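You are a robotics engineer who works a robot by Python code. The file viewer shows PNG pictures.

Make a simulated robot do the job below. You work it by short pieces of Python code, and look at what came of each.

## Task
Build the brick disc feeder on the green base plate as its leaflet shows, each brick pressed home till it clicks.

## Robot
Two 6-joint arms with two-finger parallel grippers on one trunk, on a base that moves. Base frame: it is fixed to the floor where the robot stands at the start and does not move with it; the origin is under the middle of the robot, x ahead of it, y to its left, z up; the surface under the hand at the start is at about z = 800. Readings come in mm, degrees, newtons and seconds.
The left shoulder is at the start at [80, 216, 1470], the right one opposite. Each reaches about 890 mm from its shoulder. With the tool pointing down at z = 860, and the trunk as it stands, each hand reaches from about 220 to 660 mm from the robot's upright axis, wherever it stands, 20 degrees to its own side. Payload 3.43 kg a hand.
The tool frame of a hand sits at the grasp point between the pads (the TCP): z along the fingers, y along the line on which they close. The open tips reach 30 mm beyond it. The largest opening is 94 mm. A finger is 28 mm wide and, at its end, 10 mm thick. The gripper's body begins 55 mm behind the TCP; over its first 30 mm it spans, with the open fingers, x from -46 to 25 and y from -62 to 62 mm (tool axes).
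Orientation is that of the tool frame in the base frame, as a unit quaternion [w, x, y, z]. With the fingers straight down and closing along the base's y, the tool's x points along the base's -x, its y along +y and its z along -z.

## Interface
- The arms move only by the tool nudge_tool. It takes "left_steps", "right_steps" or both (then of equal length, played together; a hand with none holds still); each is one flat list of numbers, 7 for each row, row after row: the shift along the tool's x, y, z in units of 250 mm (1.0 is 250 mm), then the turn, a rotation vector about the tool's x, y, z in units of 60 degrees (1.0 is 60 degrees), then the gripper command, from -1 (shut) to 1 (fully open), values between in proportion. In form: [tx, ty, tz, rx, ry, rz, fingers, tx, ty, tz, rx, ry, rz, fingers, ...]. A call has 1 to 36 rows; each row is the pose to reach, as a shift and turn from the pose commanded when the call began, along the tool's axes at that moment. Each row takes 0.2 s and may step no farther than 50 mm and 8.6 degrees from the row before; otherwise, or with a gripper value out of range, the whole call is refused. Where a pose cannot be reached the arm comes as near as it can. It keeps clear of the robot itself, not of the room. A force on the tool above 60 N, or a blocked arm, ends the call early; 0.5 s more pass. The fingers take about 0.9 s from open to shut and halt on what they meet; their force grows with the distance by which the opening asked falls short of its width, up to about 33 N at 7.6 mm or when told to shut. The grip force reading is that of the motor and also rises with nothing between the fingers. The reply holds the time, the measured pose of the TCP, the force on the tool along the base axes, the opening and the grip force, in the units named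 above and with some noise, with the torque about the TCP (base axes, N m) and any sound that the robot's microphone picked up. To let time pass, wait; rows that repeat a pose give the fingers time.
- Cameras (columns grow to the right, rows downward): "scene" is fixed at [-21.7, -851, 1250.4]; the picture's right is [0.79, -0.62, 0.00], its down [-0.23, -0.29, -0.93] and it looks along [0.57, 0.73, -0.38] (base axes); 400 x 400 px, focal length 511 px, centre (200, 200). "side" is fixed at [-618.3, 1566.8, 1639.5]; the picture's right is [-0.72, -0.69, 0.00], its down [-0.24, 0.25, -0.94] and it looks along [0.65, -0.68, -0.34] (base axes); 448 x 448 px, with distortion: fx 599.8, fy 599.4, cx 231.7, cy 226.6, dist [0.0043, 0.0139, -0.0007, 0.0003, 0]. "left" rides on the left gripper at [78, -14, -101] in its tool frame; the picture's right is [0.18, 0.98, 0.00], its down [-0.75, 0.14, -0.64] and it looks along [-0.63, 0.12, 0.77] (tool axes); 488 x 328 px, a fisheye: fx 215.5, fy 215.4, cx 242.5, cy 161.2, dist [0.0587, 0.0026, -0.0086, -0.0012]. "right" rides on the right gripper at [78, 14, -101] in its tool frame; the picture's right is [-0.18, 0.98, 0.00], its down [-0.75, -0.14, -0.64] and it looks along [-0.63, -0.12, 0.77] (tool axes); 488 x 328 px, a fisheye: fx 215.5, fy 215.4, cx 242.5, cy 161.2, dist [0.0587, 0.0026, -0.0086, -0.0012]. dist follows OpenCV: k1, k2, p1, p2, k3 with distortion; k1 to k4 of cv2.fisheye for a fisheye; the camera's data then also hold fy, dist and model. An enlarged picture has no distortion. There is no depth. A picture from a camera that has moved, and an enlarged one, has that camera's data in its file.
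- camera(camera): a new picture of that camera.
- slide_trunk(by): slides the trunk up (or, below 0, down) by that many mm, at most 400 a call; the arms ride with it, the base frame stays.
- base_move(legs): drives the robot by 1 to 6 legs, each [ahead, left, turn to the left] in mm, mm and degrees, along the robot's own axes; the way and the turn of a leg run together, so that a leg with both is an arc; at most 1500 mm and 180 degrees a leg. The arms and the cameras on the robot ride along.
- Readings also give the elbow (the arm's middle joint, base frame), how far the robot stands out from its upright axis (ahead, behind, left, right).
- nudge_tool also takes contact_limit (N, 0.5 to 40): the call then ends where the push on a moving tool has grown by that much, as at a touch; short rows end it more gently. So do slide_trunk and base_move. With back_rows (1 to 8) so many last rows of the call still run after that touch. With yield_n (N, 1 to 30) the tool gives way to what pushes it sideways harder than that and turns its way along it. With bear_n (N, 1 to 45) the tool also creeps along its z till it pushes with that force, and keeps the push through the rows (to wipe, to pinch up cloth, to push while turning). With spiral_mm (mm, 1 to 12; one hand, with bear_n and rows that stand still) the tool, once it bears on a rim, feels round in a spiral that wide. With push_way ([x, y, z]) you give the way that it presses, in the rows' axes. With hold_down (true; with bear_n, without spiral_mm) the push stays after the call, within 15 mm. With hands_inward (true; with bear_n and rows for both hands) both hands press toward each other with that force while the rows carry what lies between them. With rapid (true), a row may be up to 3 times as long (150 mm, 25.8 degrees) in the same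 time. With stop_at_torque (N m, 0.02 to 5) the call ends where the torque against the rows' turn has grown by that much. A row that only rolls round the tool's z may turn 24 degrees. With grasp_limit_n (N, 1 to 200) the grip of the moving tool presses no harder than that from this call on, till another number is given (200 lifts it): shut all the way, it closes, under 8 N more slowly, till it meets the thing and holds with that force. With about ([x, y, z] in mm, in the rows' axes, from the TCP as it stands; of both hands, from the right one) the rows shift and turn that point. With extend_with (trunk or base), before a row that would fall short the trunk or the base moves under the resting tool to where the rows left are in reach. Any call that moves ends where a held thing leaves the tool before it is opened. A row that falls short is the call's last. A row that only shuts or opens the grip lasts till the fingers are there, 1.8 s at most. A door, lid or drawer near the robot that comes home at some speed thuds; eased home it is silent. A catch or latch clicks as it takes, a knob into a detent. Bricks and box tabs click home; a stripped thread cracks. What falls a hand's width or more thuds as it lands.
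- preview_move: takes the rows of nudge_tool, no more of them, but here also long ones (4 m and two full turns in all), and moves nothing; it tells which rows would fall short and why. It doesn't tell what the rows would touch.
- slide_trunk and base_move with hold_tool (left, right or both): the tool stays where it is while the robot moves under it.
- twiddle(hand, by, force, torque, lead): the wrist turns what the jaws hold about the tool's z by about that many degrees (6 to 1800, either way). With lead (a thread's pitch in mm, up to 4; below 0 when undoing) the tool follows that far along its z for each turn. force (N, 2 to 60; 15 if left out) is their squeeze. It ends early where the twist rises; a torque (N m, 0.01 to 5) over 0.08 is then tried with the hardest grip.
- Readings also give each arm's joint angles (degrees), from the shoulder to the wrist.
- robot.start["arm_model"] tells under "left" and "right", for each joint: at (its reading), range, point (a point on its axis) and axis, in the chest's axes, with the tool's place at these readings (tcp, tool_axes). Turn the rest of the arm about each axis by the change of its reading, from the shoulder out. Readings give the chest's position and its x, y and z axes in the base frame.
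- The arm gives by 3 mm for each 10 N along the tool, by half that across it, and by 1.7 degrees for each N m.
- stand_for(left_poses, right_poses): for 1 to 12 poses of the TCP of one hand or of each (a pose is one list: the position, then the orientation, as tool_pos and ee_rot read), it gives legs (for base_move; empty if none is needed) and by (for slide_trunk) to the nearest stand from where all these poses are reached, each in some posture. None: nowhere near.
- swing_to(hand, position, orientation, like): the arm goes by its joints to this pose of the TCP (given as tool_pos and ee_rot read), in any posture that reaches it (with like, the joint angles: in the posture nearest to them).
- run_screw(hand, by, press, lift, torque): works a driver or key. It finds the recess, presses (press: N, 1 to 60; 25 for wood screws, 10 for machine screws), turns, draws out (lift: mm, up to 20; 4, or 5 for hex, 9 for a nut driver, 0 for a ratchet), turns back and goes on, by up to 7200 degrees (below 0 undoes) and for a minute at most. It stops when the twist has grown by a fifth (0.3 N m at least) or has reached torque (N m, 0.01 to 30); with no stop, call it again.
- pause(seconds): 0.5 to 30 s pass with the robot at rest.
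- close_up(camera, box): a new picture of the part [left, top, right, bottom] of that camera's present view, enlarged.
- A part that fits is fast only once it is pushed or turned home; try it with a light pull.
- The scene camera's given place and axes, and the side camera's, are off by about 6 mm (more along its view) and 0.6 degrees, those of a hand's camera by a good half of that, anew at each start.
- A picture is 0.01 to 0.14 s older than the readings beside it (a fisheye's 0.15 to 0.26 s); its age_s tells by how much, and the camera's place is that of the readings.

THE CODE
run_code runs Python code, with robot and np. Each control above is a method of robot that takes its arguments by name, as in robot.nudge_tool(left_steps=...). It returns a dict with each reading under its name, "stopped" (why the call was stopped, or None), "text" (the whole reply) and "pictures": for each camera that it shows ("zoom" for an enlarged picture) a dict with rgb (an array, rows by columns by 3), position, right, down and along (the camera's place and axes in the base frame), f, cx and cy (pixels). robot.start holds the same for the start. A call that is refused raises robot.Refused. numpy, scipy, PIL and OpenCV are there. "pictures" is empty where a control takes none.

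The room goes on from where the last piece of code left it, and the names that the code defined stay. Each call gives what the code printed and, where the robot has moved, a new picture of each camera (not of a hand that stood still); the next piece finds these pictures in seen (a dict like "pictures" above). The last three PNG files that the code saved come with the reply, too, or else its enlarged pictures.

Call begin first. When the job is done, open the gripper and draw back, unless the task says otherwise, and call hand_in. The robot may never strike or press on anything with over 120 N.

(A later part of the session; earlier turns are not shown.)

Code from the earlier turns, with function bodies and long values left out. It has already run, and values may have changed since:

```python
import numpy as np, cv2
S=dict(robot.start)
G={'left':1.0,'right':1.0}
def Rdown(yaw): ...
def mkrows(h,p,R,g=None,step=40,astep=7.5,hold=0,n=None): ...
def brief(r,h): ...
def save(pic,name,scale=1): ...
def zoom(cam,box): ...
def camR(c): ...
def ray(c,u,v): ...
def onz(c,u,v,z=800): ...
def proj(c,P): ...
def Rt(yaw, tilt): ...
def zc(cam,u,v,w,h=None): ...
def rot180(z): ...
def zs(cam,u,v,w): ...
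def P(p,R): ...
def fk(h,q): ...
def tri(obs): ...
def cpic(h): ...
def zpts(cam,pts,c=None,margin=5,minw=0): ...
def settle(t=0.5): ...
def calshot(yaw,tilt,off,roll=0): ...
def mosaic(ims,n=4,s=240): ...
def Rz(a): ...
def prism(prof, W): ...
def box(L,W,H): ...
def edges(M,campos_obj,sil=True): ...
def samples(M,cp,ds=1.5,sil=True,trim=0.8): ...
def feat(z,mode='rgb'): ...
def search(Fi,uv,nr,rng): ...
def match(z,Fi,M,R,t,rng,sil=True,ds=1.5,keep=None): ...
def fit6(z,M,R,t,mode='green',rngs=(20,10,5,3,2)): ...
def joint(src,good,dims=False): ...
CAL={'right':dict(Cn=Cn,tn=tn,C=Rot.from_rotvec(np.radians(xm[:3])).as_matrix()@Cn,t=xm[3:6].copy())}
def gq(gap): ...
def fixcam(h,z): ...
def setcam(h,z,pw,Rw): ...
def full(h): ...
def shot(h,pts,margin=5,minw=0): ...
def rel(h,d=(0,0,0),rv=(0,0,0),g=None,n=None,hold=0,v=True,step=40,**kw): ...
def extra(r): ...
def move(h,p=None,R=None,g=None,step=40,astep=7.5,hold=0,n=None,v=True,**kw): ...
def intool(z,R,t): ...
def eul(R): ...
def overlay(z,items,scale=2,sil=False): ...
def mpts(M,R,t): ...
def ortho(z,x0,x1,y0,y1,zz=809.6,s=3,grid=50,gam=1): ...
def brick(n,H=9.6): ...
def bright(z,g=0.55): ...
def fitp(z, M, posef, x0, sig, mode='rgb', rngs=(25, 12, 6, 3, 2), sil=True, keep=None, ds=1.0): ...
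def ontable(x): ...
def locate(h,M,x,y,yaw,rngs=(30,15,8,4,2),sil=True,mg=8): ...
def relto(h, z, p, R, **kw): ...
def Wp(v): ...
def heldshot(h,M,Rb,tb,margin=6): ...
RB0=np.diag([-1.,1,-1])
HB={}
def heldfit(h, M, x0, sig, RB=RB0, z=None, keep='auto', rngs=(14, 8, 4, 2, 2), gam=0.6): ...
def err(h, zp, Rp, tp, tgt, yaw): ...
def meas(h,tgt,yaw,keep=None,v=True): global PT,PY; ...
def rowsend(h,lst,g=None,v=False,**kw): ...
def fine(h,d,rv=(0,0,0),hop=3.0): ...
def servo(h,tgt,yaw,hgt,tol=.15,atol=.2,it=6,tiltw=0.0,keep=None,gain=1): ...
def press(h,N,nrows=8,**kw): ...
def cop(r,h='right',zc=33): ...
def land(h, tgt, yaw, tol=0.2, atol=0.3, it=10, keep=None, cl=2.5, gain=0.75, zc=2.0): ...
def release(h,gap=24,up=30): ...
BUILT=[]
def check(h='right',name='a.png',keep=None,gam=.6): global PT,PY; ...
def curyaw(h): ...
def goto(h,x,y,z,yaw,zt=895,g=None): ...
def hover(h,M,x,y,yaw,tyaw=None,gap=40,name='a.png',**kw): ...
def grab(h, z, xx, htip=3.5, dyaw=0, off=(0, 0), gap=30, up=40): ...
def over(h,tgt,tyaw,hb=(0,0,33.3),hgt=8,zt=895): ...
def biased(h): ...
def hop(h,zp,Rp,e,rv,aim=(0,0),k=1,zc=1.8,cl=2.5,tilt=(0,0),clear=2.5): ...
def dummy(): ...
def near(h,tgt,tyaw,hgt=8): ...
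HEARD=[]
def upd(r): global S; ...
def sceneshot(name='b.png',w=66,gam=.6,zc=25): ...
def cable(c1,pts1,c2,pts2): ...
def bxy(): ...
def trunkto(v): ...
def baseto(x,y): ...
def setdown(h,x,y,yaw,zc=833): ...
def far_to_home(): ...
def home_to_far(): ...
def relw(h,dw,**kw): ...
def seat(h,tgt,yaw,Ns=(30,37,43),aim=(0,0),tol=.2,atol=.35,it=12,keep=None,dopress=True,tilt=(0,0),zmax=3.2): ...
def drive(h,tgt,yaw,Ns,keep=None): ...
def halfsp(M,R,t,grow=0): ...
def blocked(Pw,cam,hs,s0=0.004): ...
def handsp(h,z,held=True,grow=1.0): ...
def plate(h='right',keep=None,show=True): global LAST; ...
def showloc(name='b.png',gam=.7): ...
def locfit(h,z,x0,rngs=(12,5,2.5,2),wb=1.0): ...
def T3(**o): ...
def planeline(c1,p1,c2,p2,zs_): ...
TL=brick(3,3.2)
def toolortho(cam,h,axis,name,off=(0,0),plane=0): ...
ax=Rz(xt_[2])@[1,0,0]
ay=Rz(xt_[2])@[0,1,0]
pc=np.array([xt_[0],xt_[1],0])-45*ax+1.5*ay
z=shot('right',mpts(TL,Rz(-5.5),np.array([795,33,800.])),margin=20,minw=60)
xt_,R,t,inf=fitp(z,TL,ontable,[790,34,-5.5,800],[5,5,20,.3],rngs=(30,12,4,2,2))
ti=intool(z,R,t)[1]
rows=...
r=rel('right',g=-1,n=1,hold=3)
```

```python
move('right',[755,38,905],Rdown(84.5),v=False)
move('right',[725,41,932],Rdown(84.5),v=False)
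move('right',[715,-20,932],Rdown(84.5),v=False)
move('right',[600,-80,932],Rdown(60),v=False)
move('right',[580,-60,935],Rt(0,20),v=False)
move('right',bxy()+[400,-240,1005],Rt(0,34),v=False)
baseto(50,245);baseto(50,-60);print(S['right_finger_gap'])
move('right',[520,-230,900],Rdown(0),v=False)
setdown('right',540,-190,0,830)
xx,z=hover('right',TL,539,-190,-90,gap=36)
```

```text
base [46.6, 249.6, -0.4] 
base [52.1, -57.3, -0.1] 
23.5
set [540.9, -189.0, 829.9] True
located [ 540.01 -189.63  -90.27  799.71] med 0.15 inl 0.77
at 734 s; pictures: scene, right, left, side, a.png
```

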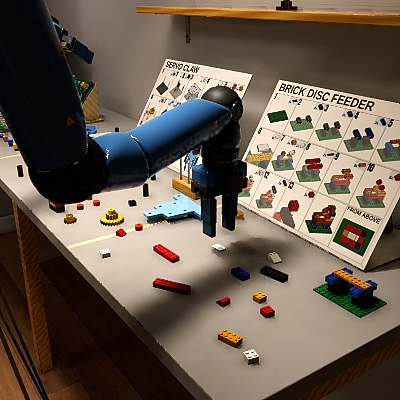

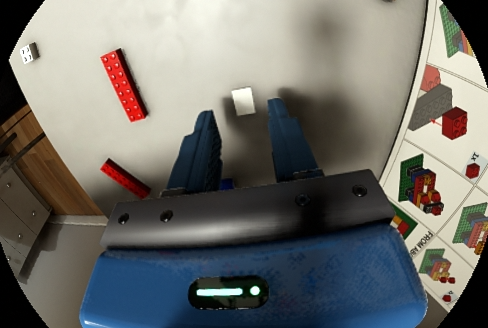

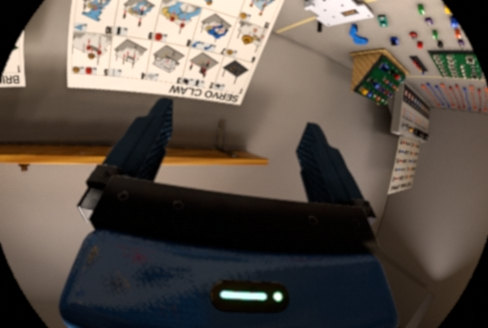

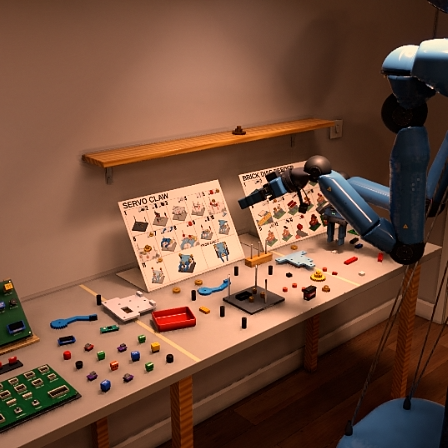

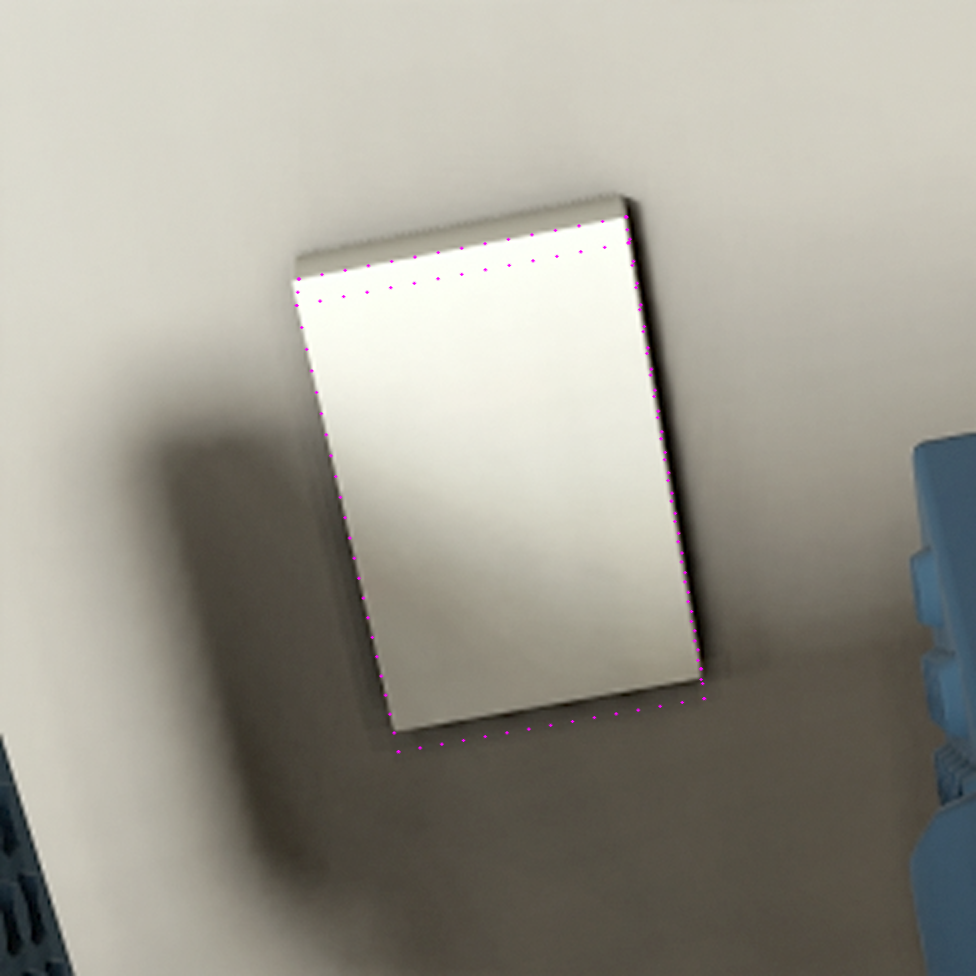

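```python
xx[1]+=1.2
grab('right',z,xx,htip=1.5,off=(-0.3,0))
T=([0,4,35.2],-90)
over('right',T[0],-90,hb=(0,0,30.9),hgt=12,zt=900)
hx,im=heldfit('right',TL,[0.3,0,30.8,0,0,0],[2,.3,.5,.5,.5,.3],rngs=(10,6,4,2,2),gam=.9);save(im,'a.png');biased('right')
zp,Rp,tp,e,rv=meas('right',*T);showloc()
```

```text
touch [540.1, -188.9, 829.6] True
grip 14.4 32.4 [0.3, 0.1, 1.2]
lifted 14.4 [-1.1, -0.3, 0.8]
held [ 1.04 -0.   31.29  0.11  0.35 -0.08] med 0.30 inl 0.63 sd [0.2  0.3  0.37 0.42 0.38 0.22]
 e [-1.17  2.59 11.49] rv [0.18 0.31 0.01] plate [ 594.3  -448.85   -2.96  800.23] med 0.27 inl 0.87 [593.7, -442.3, 878.3] 744.9
at 745 s; pictures: scene, right, side, a.png, b.png
```

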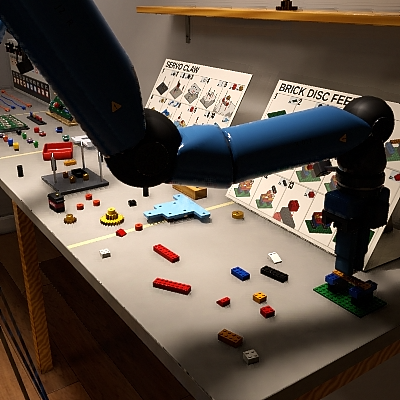

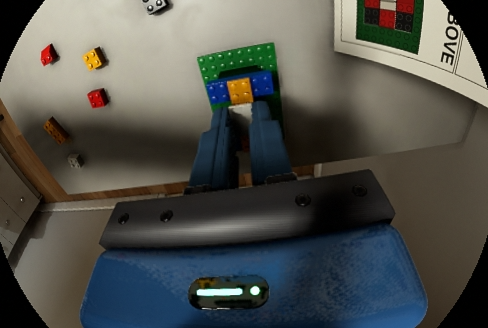

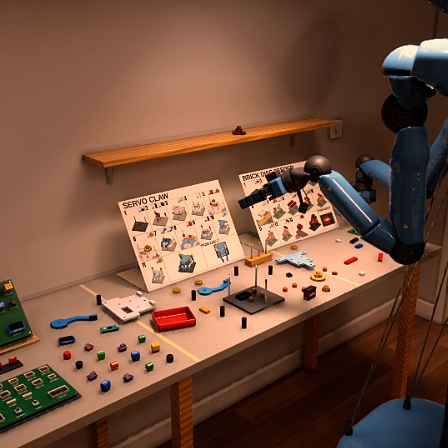

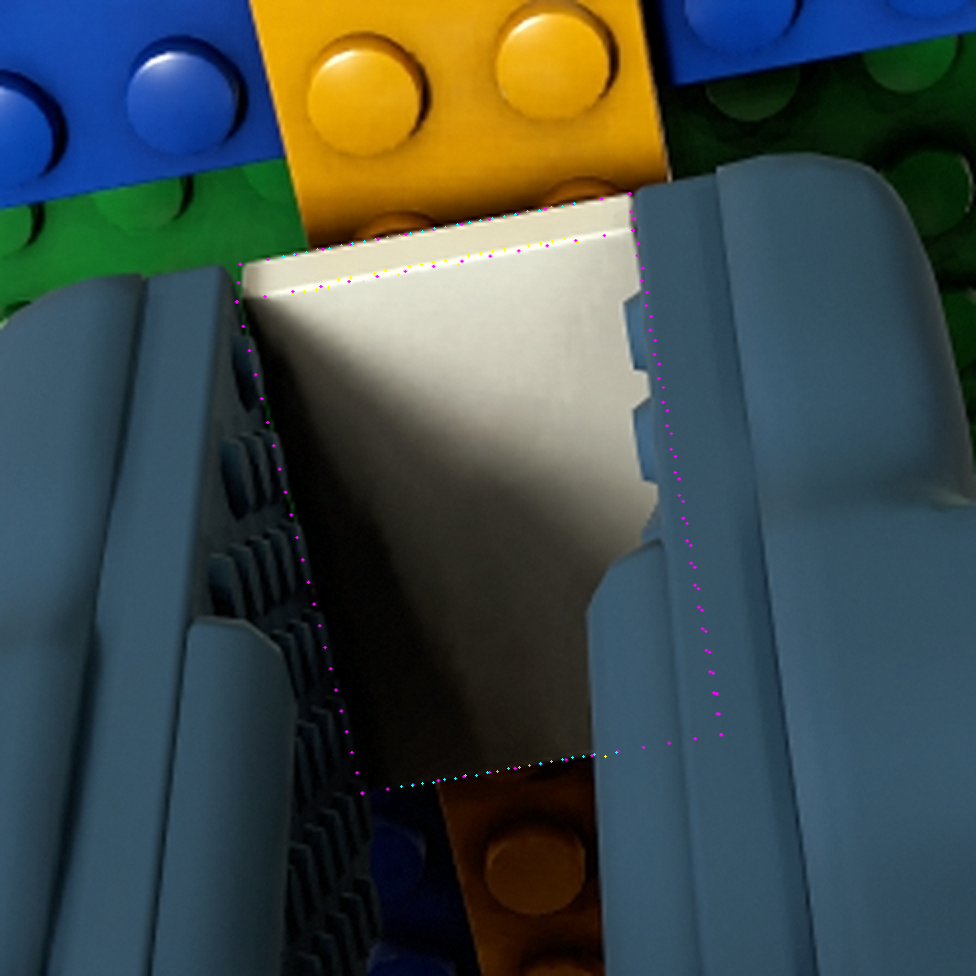

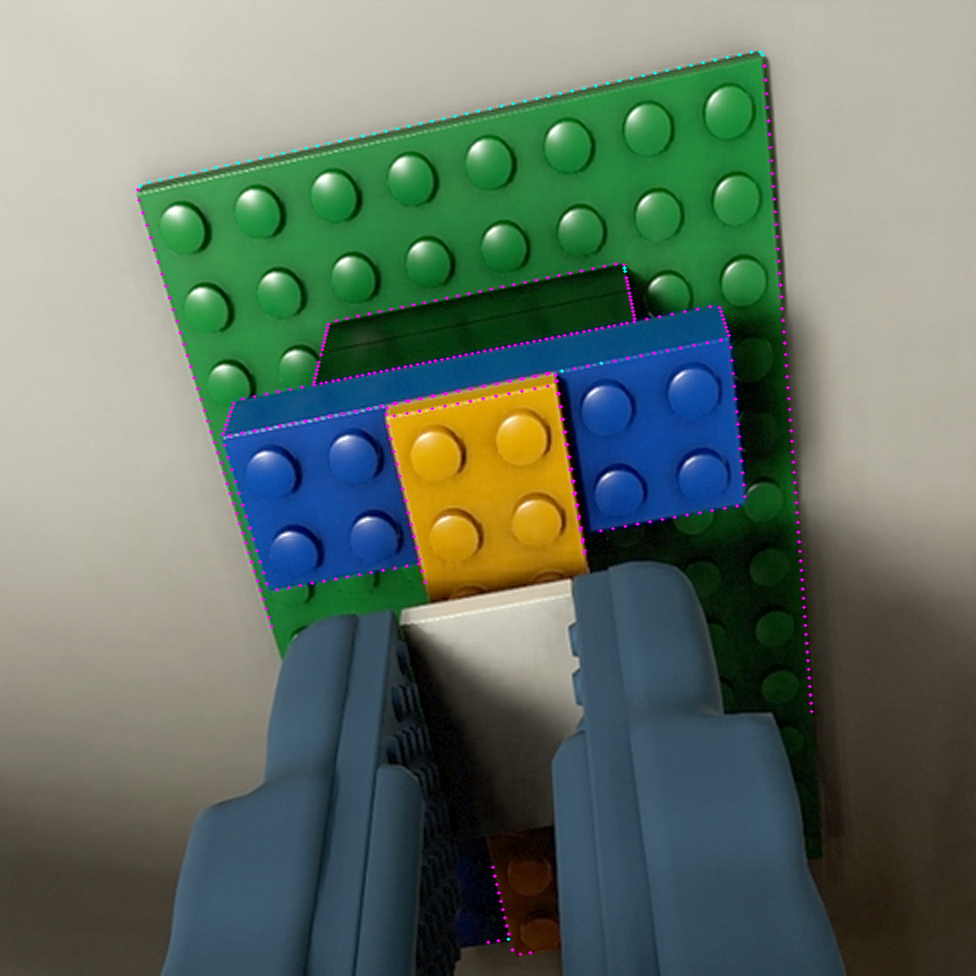

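```python
def seat(h,tgt,yaw,Ns=(30,37,43),aim=(0,0),tol=.2,atol=.35,it=10,keep=None,dopress=True,tilt=(0,0),zmax=3.2,corr=True,clear=2.5):
    hs=[];zp,Rp,tp,e,rv=meas(h,tgt,yaw,keep);n0=len(HEARD);aim=np.array(aim,float)
    for i in range(it):
        if abs(e[:2]).max()>6: print('far off');return False
        k=1 if (i==0 or abs(e[:2]-aim).max()>1) else .7
        hop(h,zp,Rp,e,rv,aim,k,tilt=tilt,clear=clear)
        zp,Rp,tp,e,rv=meas(h,tgt,yaw,keep)
        if len(HEARD)>n0: return True
        if e[2]>zmax: print('touch too high');return False
        near=abs(e[:2]-aim).max()
        if corr and near>.55 and abs(e[2]-1.72)>.1 and abs(e[2]-1.72)<.9:
            dz=e[2]-1.72;ry=HB[h]['t']-CAL[h]['t'];HB[h]['t']=HB[h]['t']+dz*ry/ry[2];hs=[a-dz for a in hs]
            e,rv=err(h,zp,Rp,tp,tgt,yaw);print('   corr',round(dz,2),e.round(2));near=9;corr=False
        hs.append(e[2])
        if (near<tol and abs(rv[2])<atol) or (near<.6 and (e[2]<max(hs)-.25 or e[2]<1.42)):
            if not dopress: return True
            return drive(h,tgt,yaw,Ns,keep)
    return False
ok=seat('right',*T,Ns=(17,22,26));print(ok)
save(bright(heldshot('right',TL,RB0,HB['right']['t'],margin=14),.8),'a.png',2)
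```

```text
e [-1.2   2.57 11.4 ] rv [0.18 0.32 0.  ] plate [ 594.33 -448.84   -2.95  800.31] med 0.26 inl 0.87 [593.7, -442.3, 878.3] 744.9
 e [ 1.06 -0.44  2.18] rv [ 0.19  0.35 -0.03] plate [ 593.97 -448.2    -2.86  799.72] med 0.30 inl 0.87 [595.9, -445.7, 868.1] 748.4
   corr 0.46 [ 1.01 -0.7   1.72]
 e [-0.06 -0.12  1.47] rv [0.21 0.27 0.04] plate [ 594.64 -448.11   -2.99  799.65] med 0.26 inl 0.85 [595.1, -444.4, 868.7] 751.8
   F [-1.7, -0.1, 16.9] cop [1.  0.2]
 e [-0.04 -0.21  0.92] rv [0.06 0.08 0.03] plate [ 593.81 -447.06   -2.92  799.88] med 0.29 inl 0.81 [595.1, -444.4, 868.2] 754.1
   **  755.9 heard: click
   >> heard: click
   F [-3.3, 1.4, 18.4] cop [2.7 1.8]
 e [-0.02 -0.26 -0.3 ] rv [0.17 0.03 0.07] plate [ 593.89 -448.25   -2.95  799.82] med 0.31 inl 0.80 [594.2, -445.1, 866.3] 756.4
True
at 756 s; pictures: scene, right, side, a.png
```

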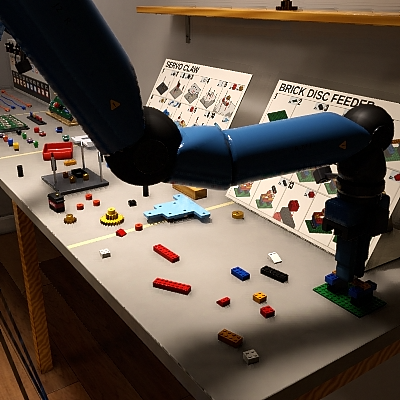

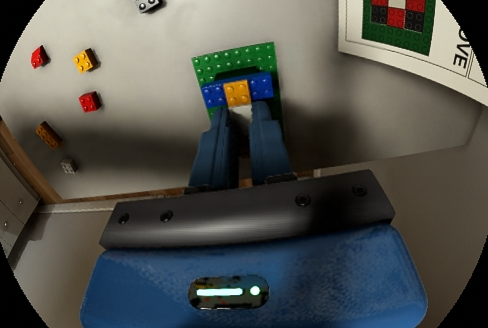

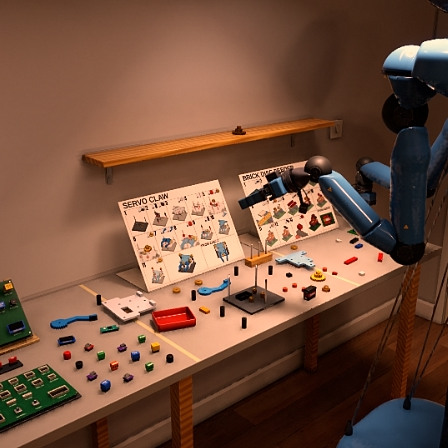

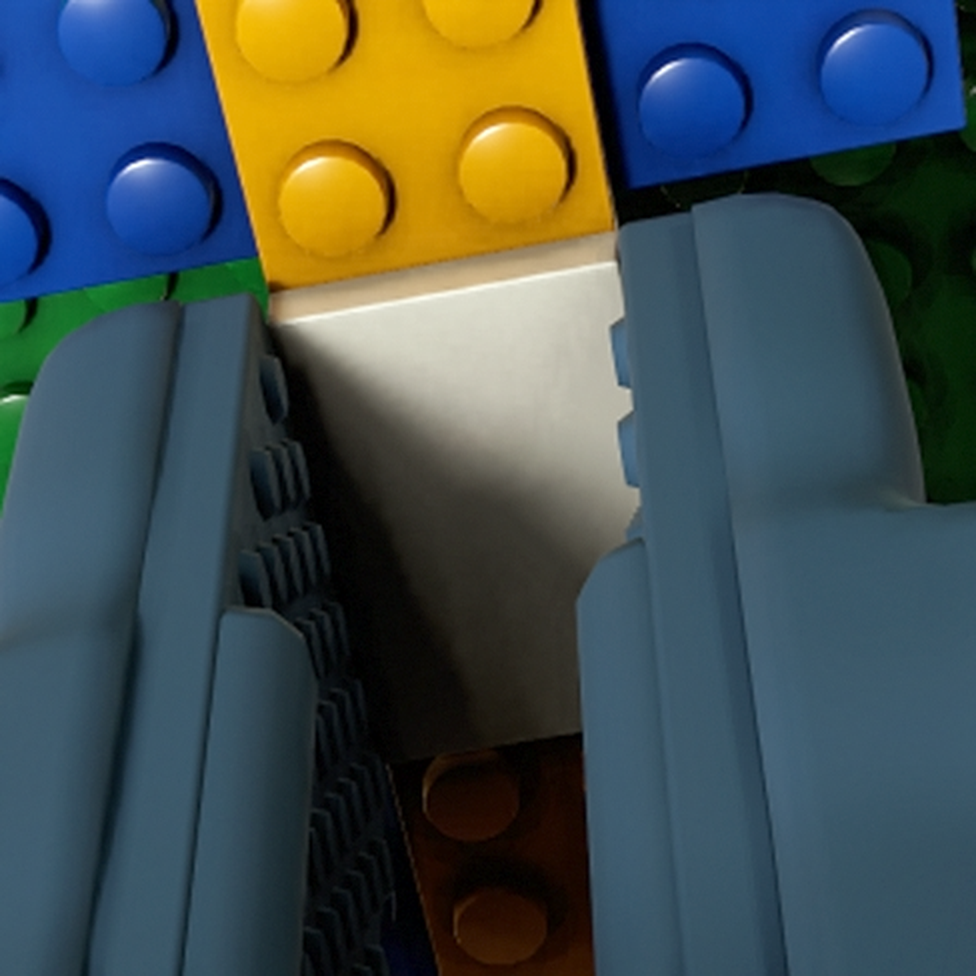

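```python
release('right');BUILT.append((TL,*T));rel('right',(-15,0,-10),g=gq(50),v=False);check(name='b.png')
B2=brick(2);xx,z=hover('right',B2,477,-365,-89,gap=34,zt=900)
```

```text
released [0.4, -1.0, 2.3] [0.0, -0.5, -0.2] 23.7
plate [ 594.2  -447.99   -2.93  799.46   -0.09   -0.06] med 0.29 inl 0.89 sd [0.02 0.03 0.03 0.08 0.03 0.03]
located [ 476.18 -366.95  -88.86  799.88] med 0.31 inl 0.99
at 764 s; pictures: scene, right, side, b.png, a.png
```

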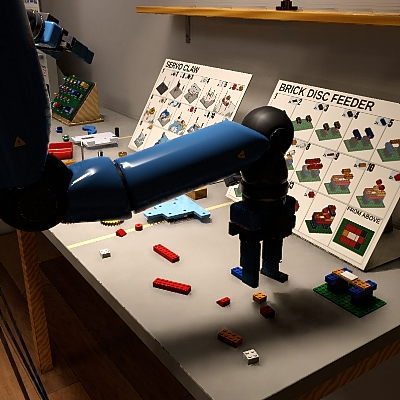

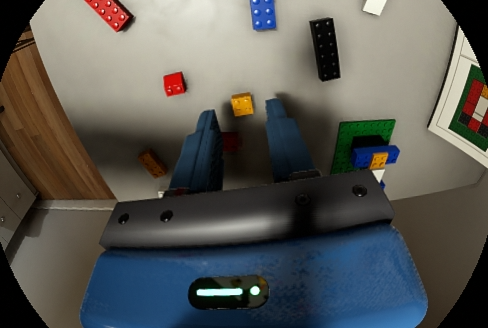

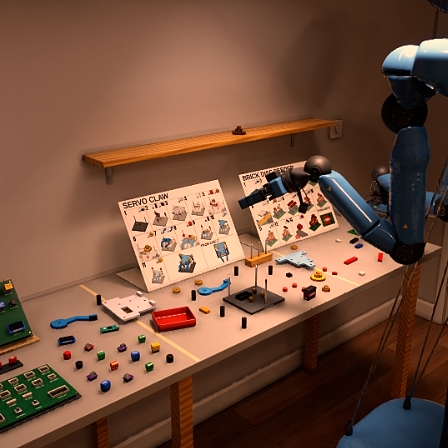

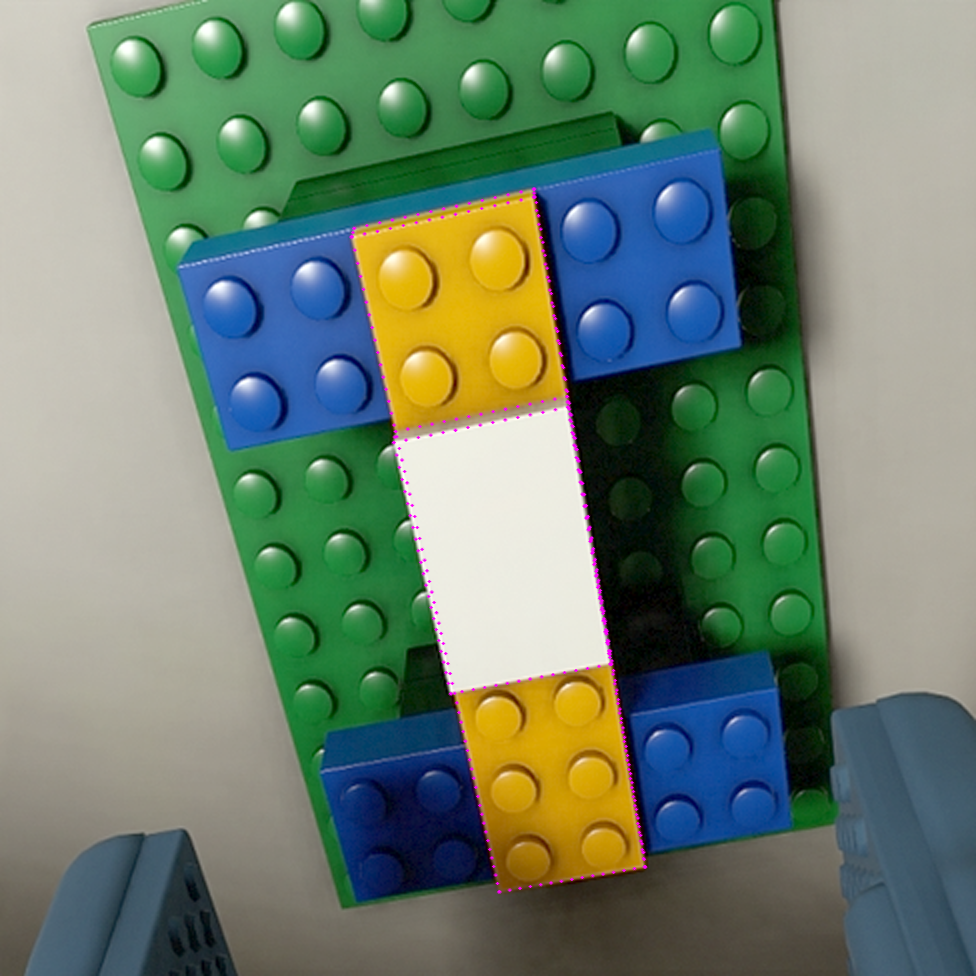

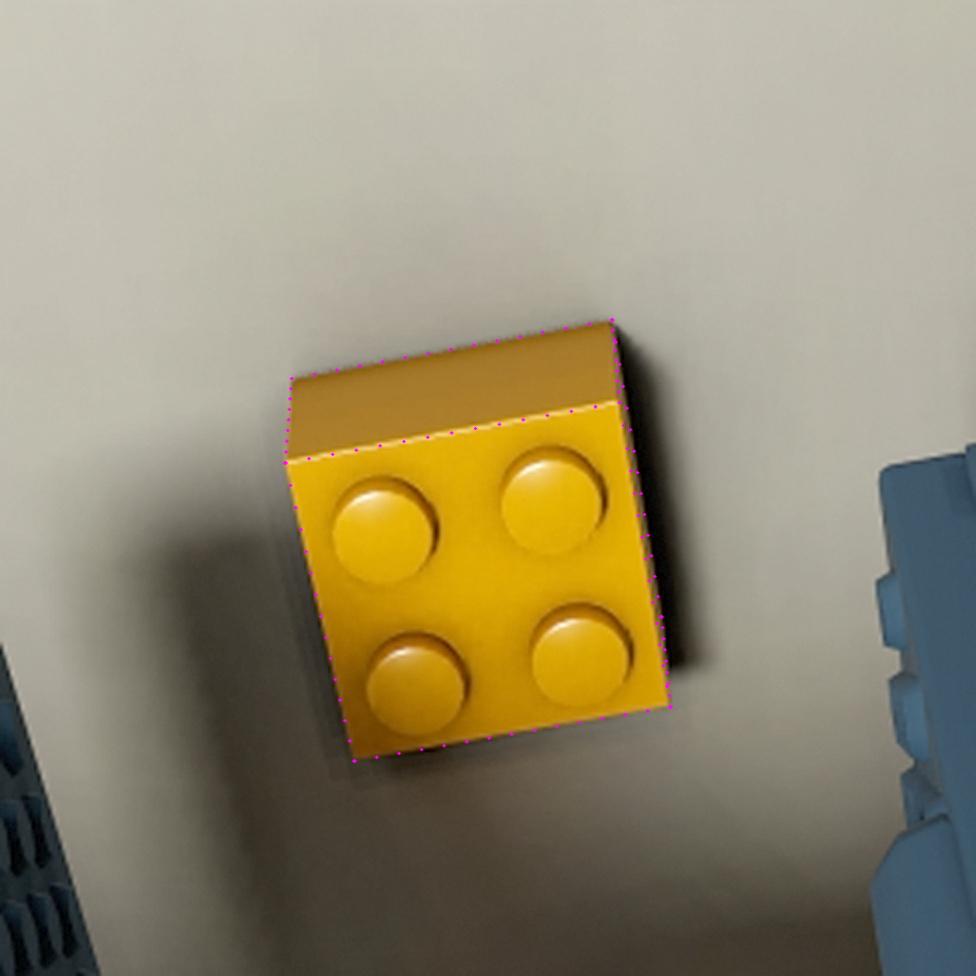

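```python
def seat(h,tgt,yaw,Ns=(30,37,43),aim=(0,0),tol=.2,atol=.35,it=10,keep=None,dopress=True,tilt=(0,0),zmax=3.2,corr=True,clear=2.5,away=(0,0)):
    hs=[];zp,Rp,tp,e,rv=meas(h,tgt,yaw,keep);n0=len(HEARD);aim=np.array(aim,float);high=False
    for i in range(it):
        if abs(e[:2]).max()>6: print('far off');return False
        k=1 if (i==0 or abs(e[:2]-aim).max()>1 or high) else .7
        hop(h,zp,Rp,e,rv,aim+(np.array(away) if high else 0),k,tilt=tilt,clear=clear)
        zp,Rp,tp,e,rv=meas(h,tgt,yaw,keep)
        if len(HEARD)>n0: return True
        if e[2]>zmax: print('touch too high');return False
        high=e[2]>2.6
        if high: continue
        near=abs(e[:2]-aim).max()
        if corr and near>.55 and abs(e[2]-1.72)>.1 and abs(e[2]-1.72)<.85:
            dz=e[2]-1.72;ry=HB[h]['t']-CAL[h]['t'];HB[h]['t']=HB[h]['t']+dz*ry/ry[2];hs=[a-dz for a in hs]
            e,rv=err(h,zp,Rp,tp,tgt,yaw);print('   corr',round(dz,2),e.round(2));near=9;corr=False
        hs.append(e[2])
        if (near<tol and abs(rv[2])<atol) or (near<.6 and (e[2]<max(hs)-.25 or e[2]<1.42)):
            if not dopress: return True
            return drive(h,tgt,yaw,Ns,keep)
    return False
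grab('right',z,xx,htip=4.8,off=(-1.0,0),gap=28)
T=([0,24,35.2],-90)
over('right',T[0],-90,hb=(0,0,34.2),hgt=12,zt=905)
hx,im=heldfit('right',B2,[-0.3,0,34.2,0,0,0],[2,.2,.5,.3,.3,.3],rngs=(20,10,4,2,2),gam=.9);save(im,'a.png');biased('right')
zp,Rp,tp,e,rv=meas('right',*T)
```

```text
touch [477.3, -365.4, 830.3] True
grip 14.7 32.7 [-0.3, 0.7, 0.5]
lifted 14.7 [0.1, 0.3, 0.0]
held [-1.12 -0.   34.22 -0.07  0.2   0.12] med 0.20 inl 0.68 sd [0.23 0.2  0.45 0.28 0.16 0.2 ]
 e [-0.45 -1.02 11.55] rv [ 0.12 -0.14  0.18] plate [ 593.43 -447.69   -3.05  800.75] med 0.42 inl 0.91 [594.7, -423.2, 882.8] 774.5
at 775 s; pictures: scene, right, side, a.png
```

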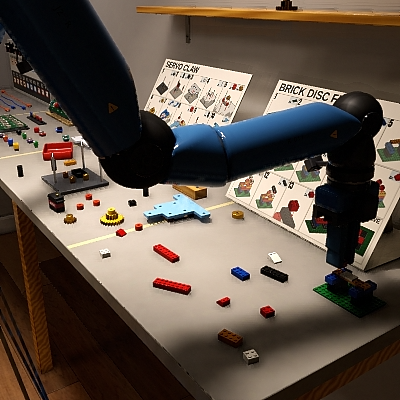

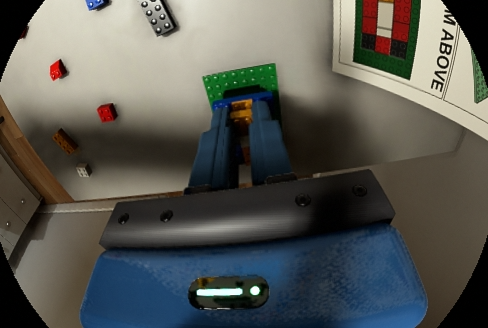

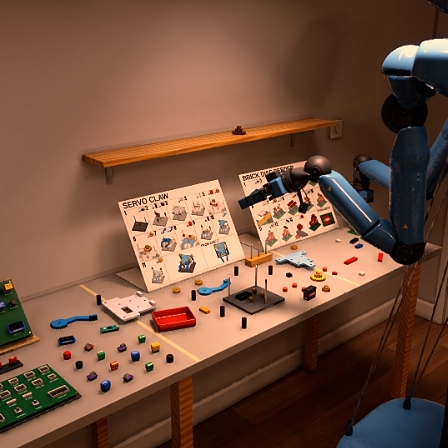

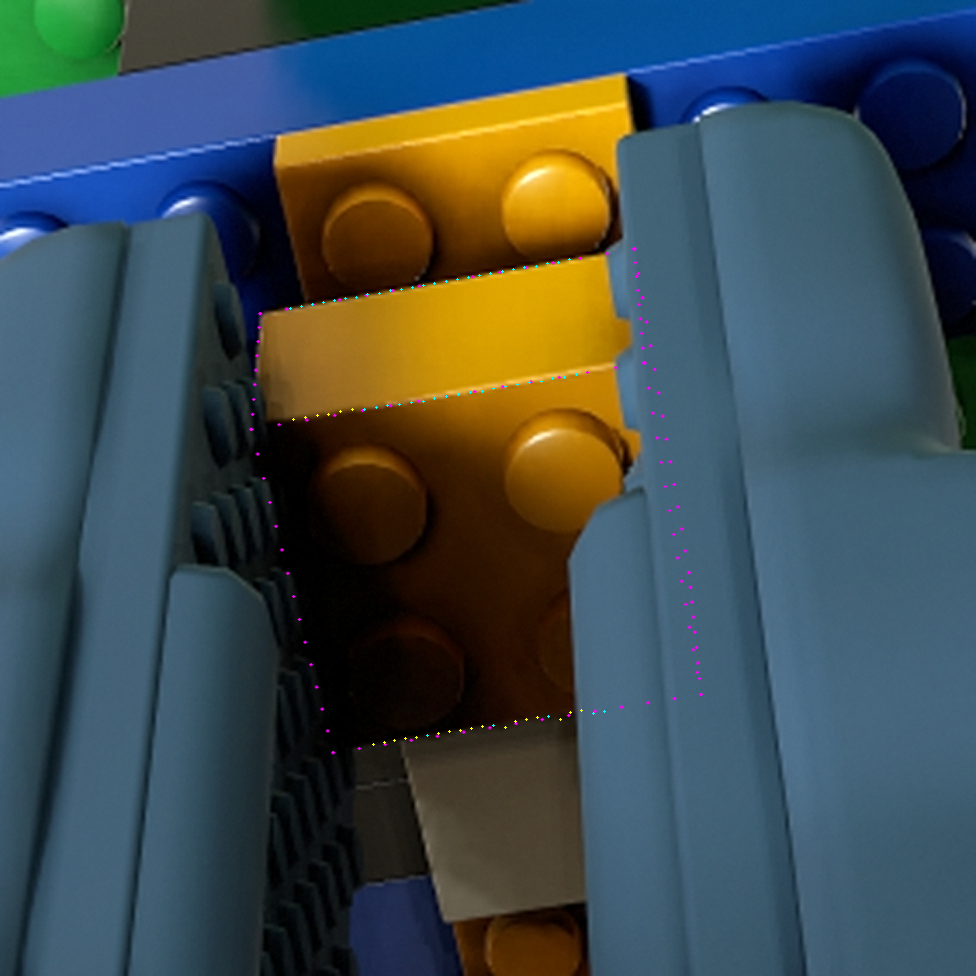

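```python
ok=seat('right',*T,Ns=(15,20,25),zmax=4.2,clear=3.5,away=(0,.3));print(ok);showloc()
save(bright(heldshot('right',B2,RB0,HB['right']['t'],margin=14),.8),'a.png',2)
```

```text
e [-0.49 -1.06 11.34] rv [ 0.11 -0.14  0.17] plate [ 593.48 -447.65   -3.05  800.96] med 0.40 inl 0.91 [594.7, -423.2, 882.8] 774.5
 e [-0.48 -0.21  2.44] rv [ 0.15 -0.12  0.12] plate [ 595.13 -449.14   -3.04  800.15] med 0.35 inl 0.93 [596.3, -423.2, 872.3] 778.0
 e [-0.39  0.44  1.36] rv [ 0.12 -0.17  0.11] plate [ 593.79 -448.37   -3.04  800.73] med 0.33 inl 0.98 [595.3, -422.8, 871.8] 781.6
   F [-3.3, -0.6, 15.3] cop [-2. -0.]
 e [-0.29  0.5   1.28] rv [-0.07 -0.2   0.02] plate [ 594.01 -448.84   -2.98  800.75] med 0.29 inl 0.93 [595.3, -422.7, 871.8] 784.0
   F [-4.1, -0.2, 19.3] cop [-1.3 -0.2]
 e [-0.12  0.51  1.31] rv [-0.08 -0.24  0.03] plate [ 593.97 -448.85   -2.99  800.67] med 0.28 inl 0.92 [595.5, -422.7, 871.7] 786.3
   F [-4.5, 1.4, 24.6] cop [-1.3 -3.5]
 e [-0.05  0.53  1.23] rv [-0.18 -0.49  0.1 ] plate [ 594.55 -448.87   -3.15  800.44] med 0.30 inl 0.92 [595.6, -422.7, 871.6] 788.6
False
at 789 s; pictures: scene, right, left, side, b.png, a.png
```

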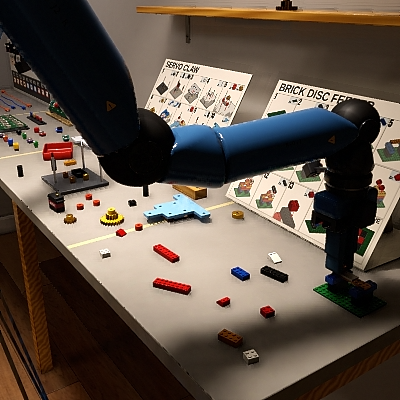

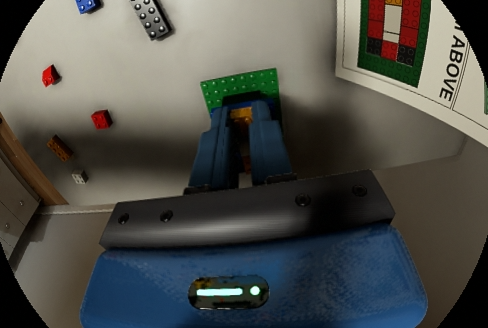

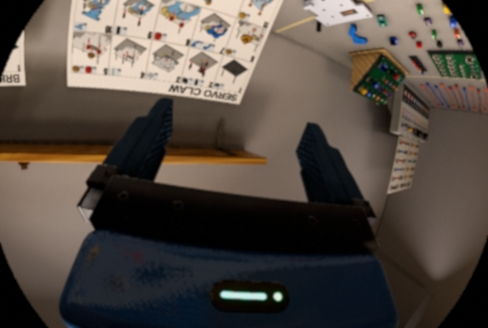

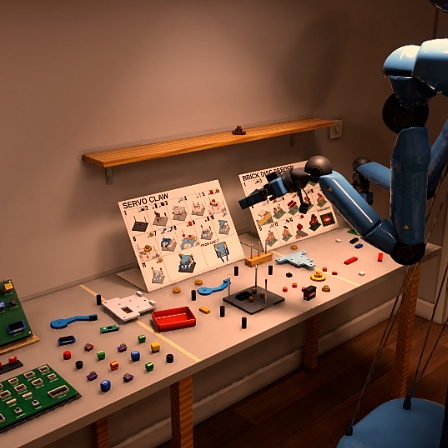

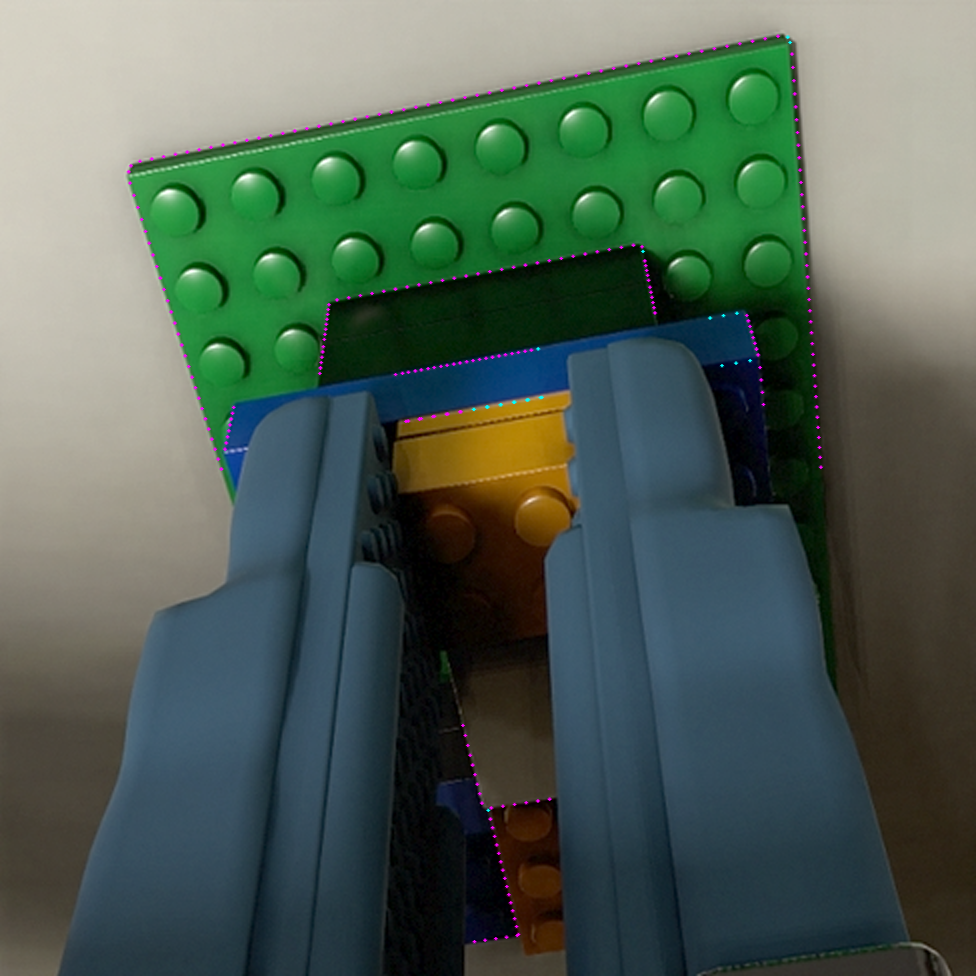

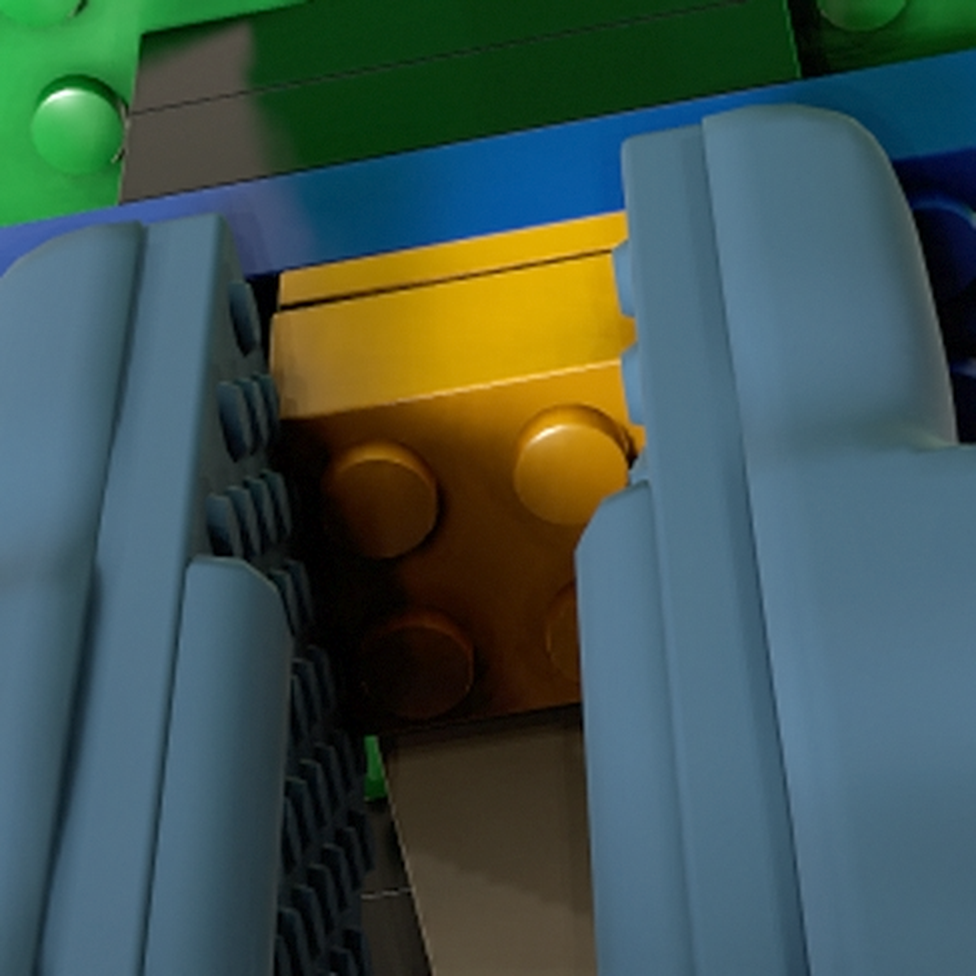

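```python
def relieve(h):
    r=rel(h,hold=7,n=1,bear_n=1.5,v=False);settle()
def raycorr(h,dz):
    ry=HB[h]['t']-CAL[h]['t'];HB[h]['t']=HB[h]['t']+dz*ry/ry[2]
relieve('right');zp,Rp,tp,e,rv=meas('right',*T)
raycorr('right',e[2]-1.72)
ok=seat('right',*T,Ns=(15,20),zmax=4.2,clear=3.5,aim=(0,.1),away=(0,.3),corr=False,tol=.17);print(ok)
save(bright(heldshot('right',B2,RB0,HB['right']['t'],margin=14),.8),'a.png',2)
```

```text
e [-0.32  0.61  1.26] rv [-0.01 -0.12 -0.28] plate [ 593.01 -449.23   -2.77  801.08] med 0.31 inl 0.89 [593.3, -423.4, 871.8] 791.0
 e [-0.26  0.86  1.74] rv [-0.01 -0.13 -0.24] plate [ 592.98 -449.22   -2.81  801.06] med 0.30 inl 0.90 [593.3, -423.4, 871.8] 791.0
 e [1.24 0.4  1.77] rv [ 0.17 -0.06 -0.33] plate [ 593.48 -449.05   -2.59  799.75] med 0.32 inl 0.95 [596.2, -423.2, 871.4] 794.4
 e [0.01 0.17 1.24] rv [ 0.13 -0.18  0.05] plate [ 594.58 -448.53   -2.51  800.01] med 0.31 inl 0.96 [595.7, -422.9, 870.6] 798.0
   **  799.8 heard: click
   >> heard: click
   F [-1.6, 1.6, 15.7] cop [-3.6  0.5]
 e [0.11 0.21 0.03] rv [ 0.08 -0.42 -0.01] plate [ 593.48 -449.52   -2.42  800.85] med 0.23 inl 0.93 [594.6, -424.6, 869.8] 800.4
True
at 800 s; pictures: scene, side, a.png
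```

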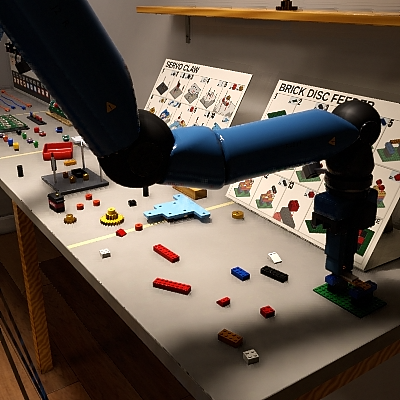

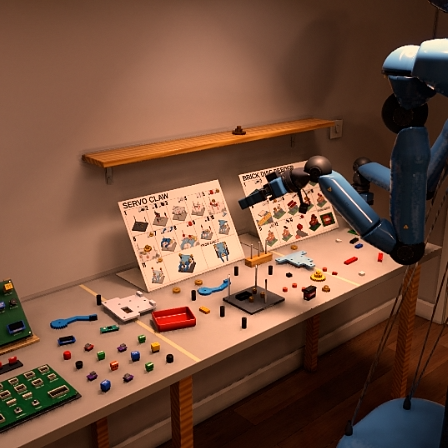

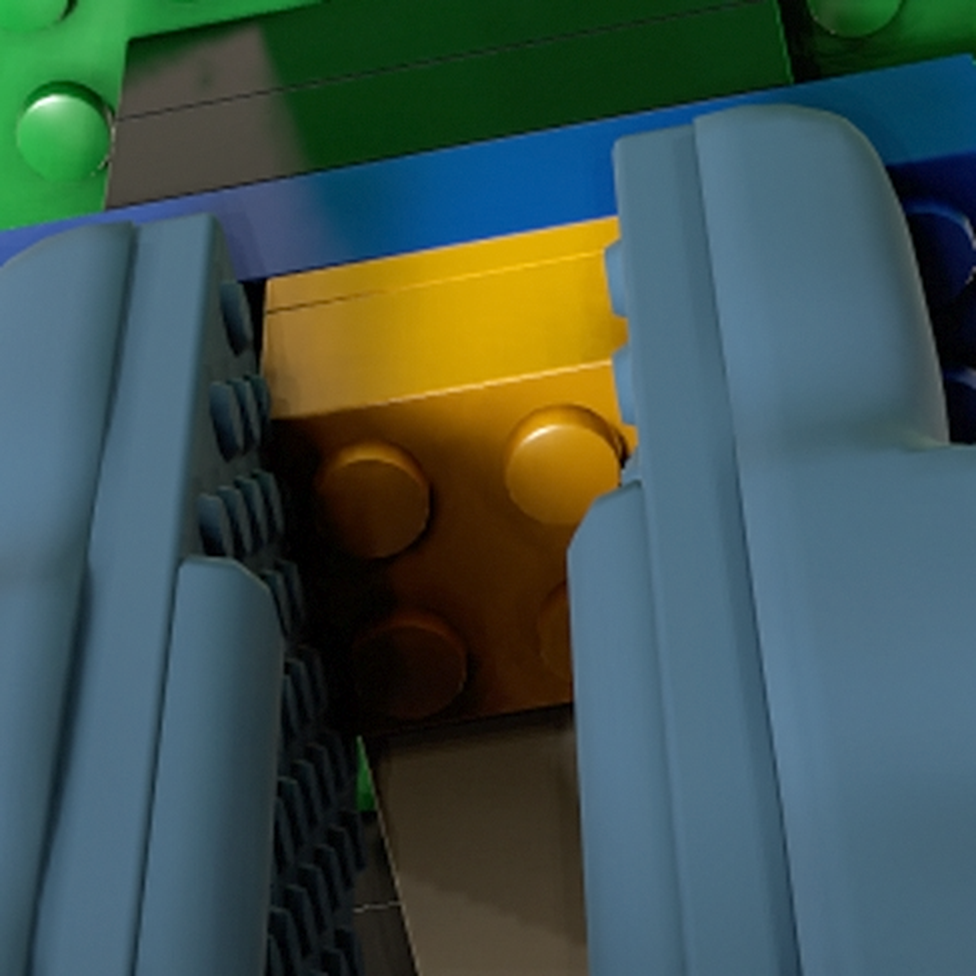

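```python
release('right');BUILT.append((B2,*T));rel('right',(-15,0,-10),g=gq(50),v=False);check(name='b.png')
def slope(n,toe): return prism([(-(4*n-.1),0),(4*n-.1,0),(4*n-.1,toe),(-(4*n)+8,9.6),(-(4*n-.1),9.6)],15.8)
SL3=slope(3,3.2)
goto('right',560,-330,905,0,zt=905)
xx,z=hover('right',SL3,590,-291,-102,tyaw=78,gap=36)
```

```text
released [0.2, 0.1, 0.9] [0.5, 0.2, 0.0] 23.4
plate [ 592.71 -450.03   -2.32  800.62   -0.08   -0.03] med 0.27 inl 0.84 sd [0.02 0.04 0.02 0.08 0.03 0.02]
located [ 588.12 -293.14 -103.24  799.82] med 0.68 inl 0.67
at 813 s; pictures: scene, right, side, b.png, a.png
```

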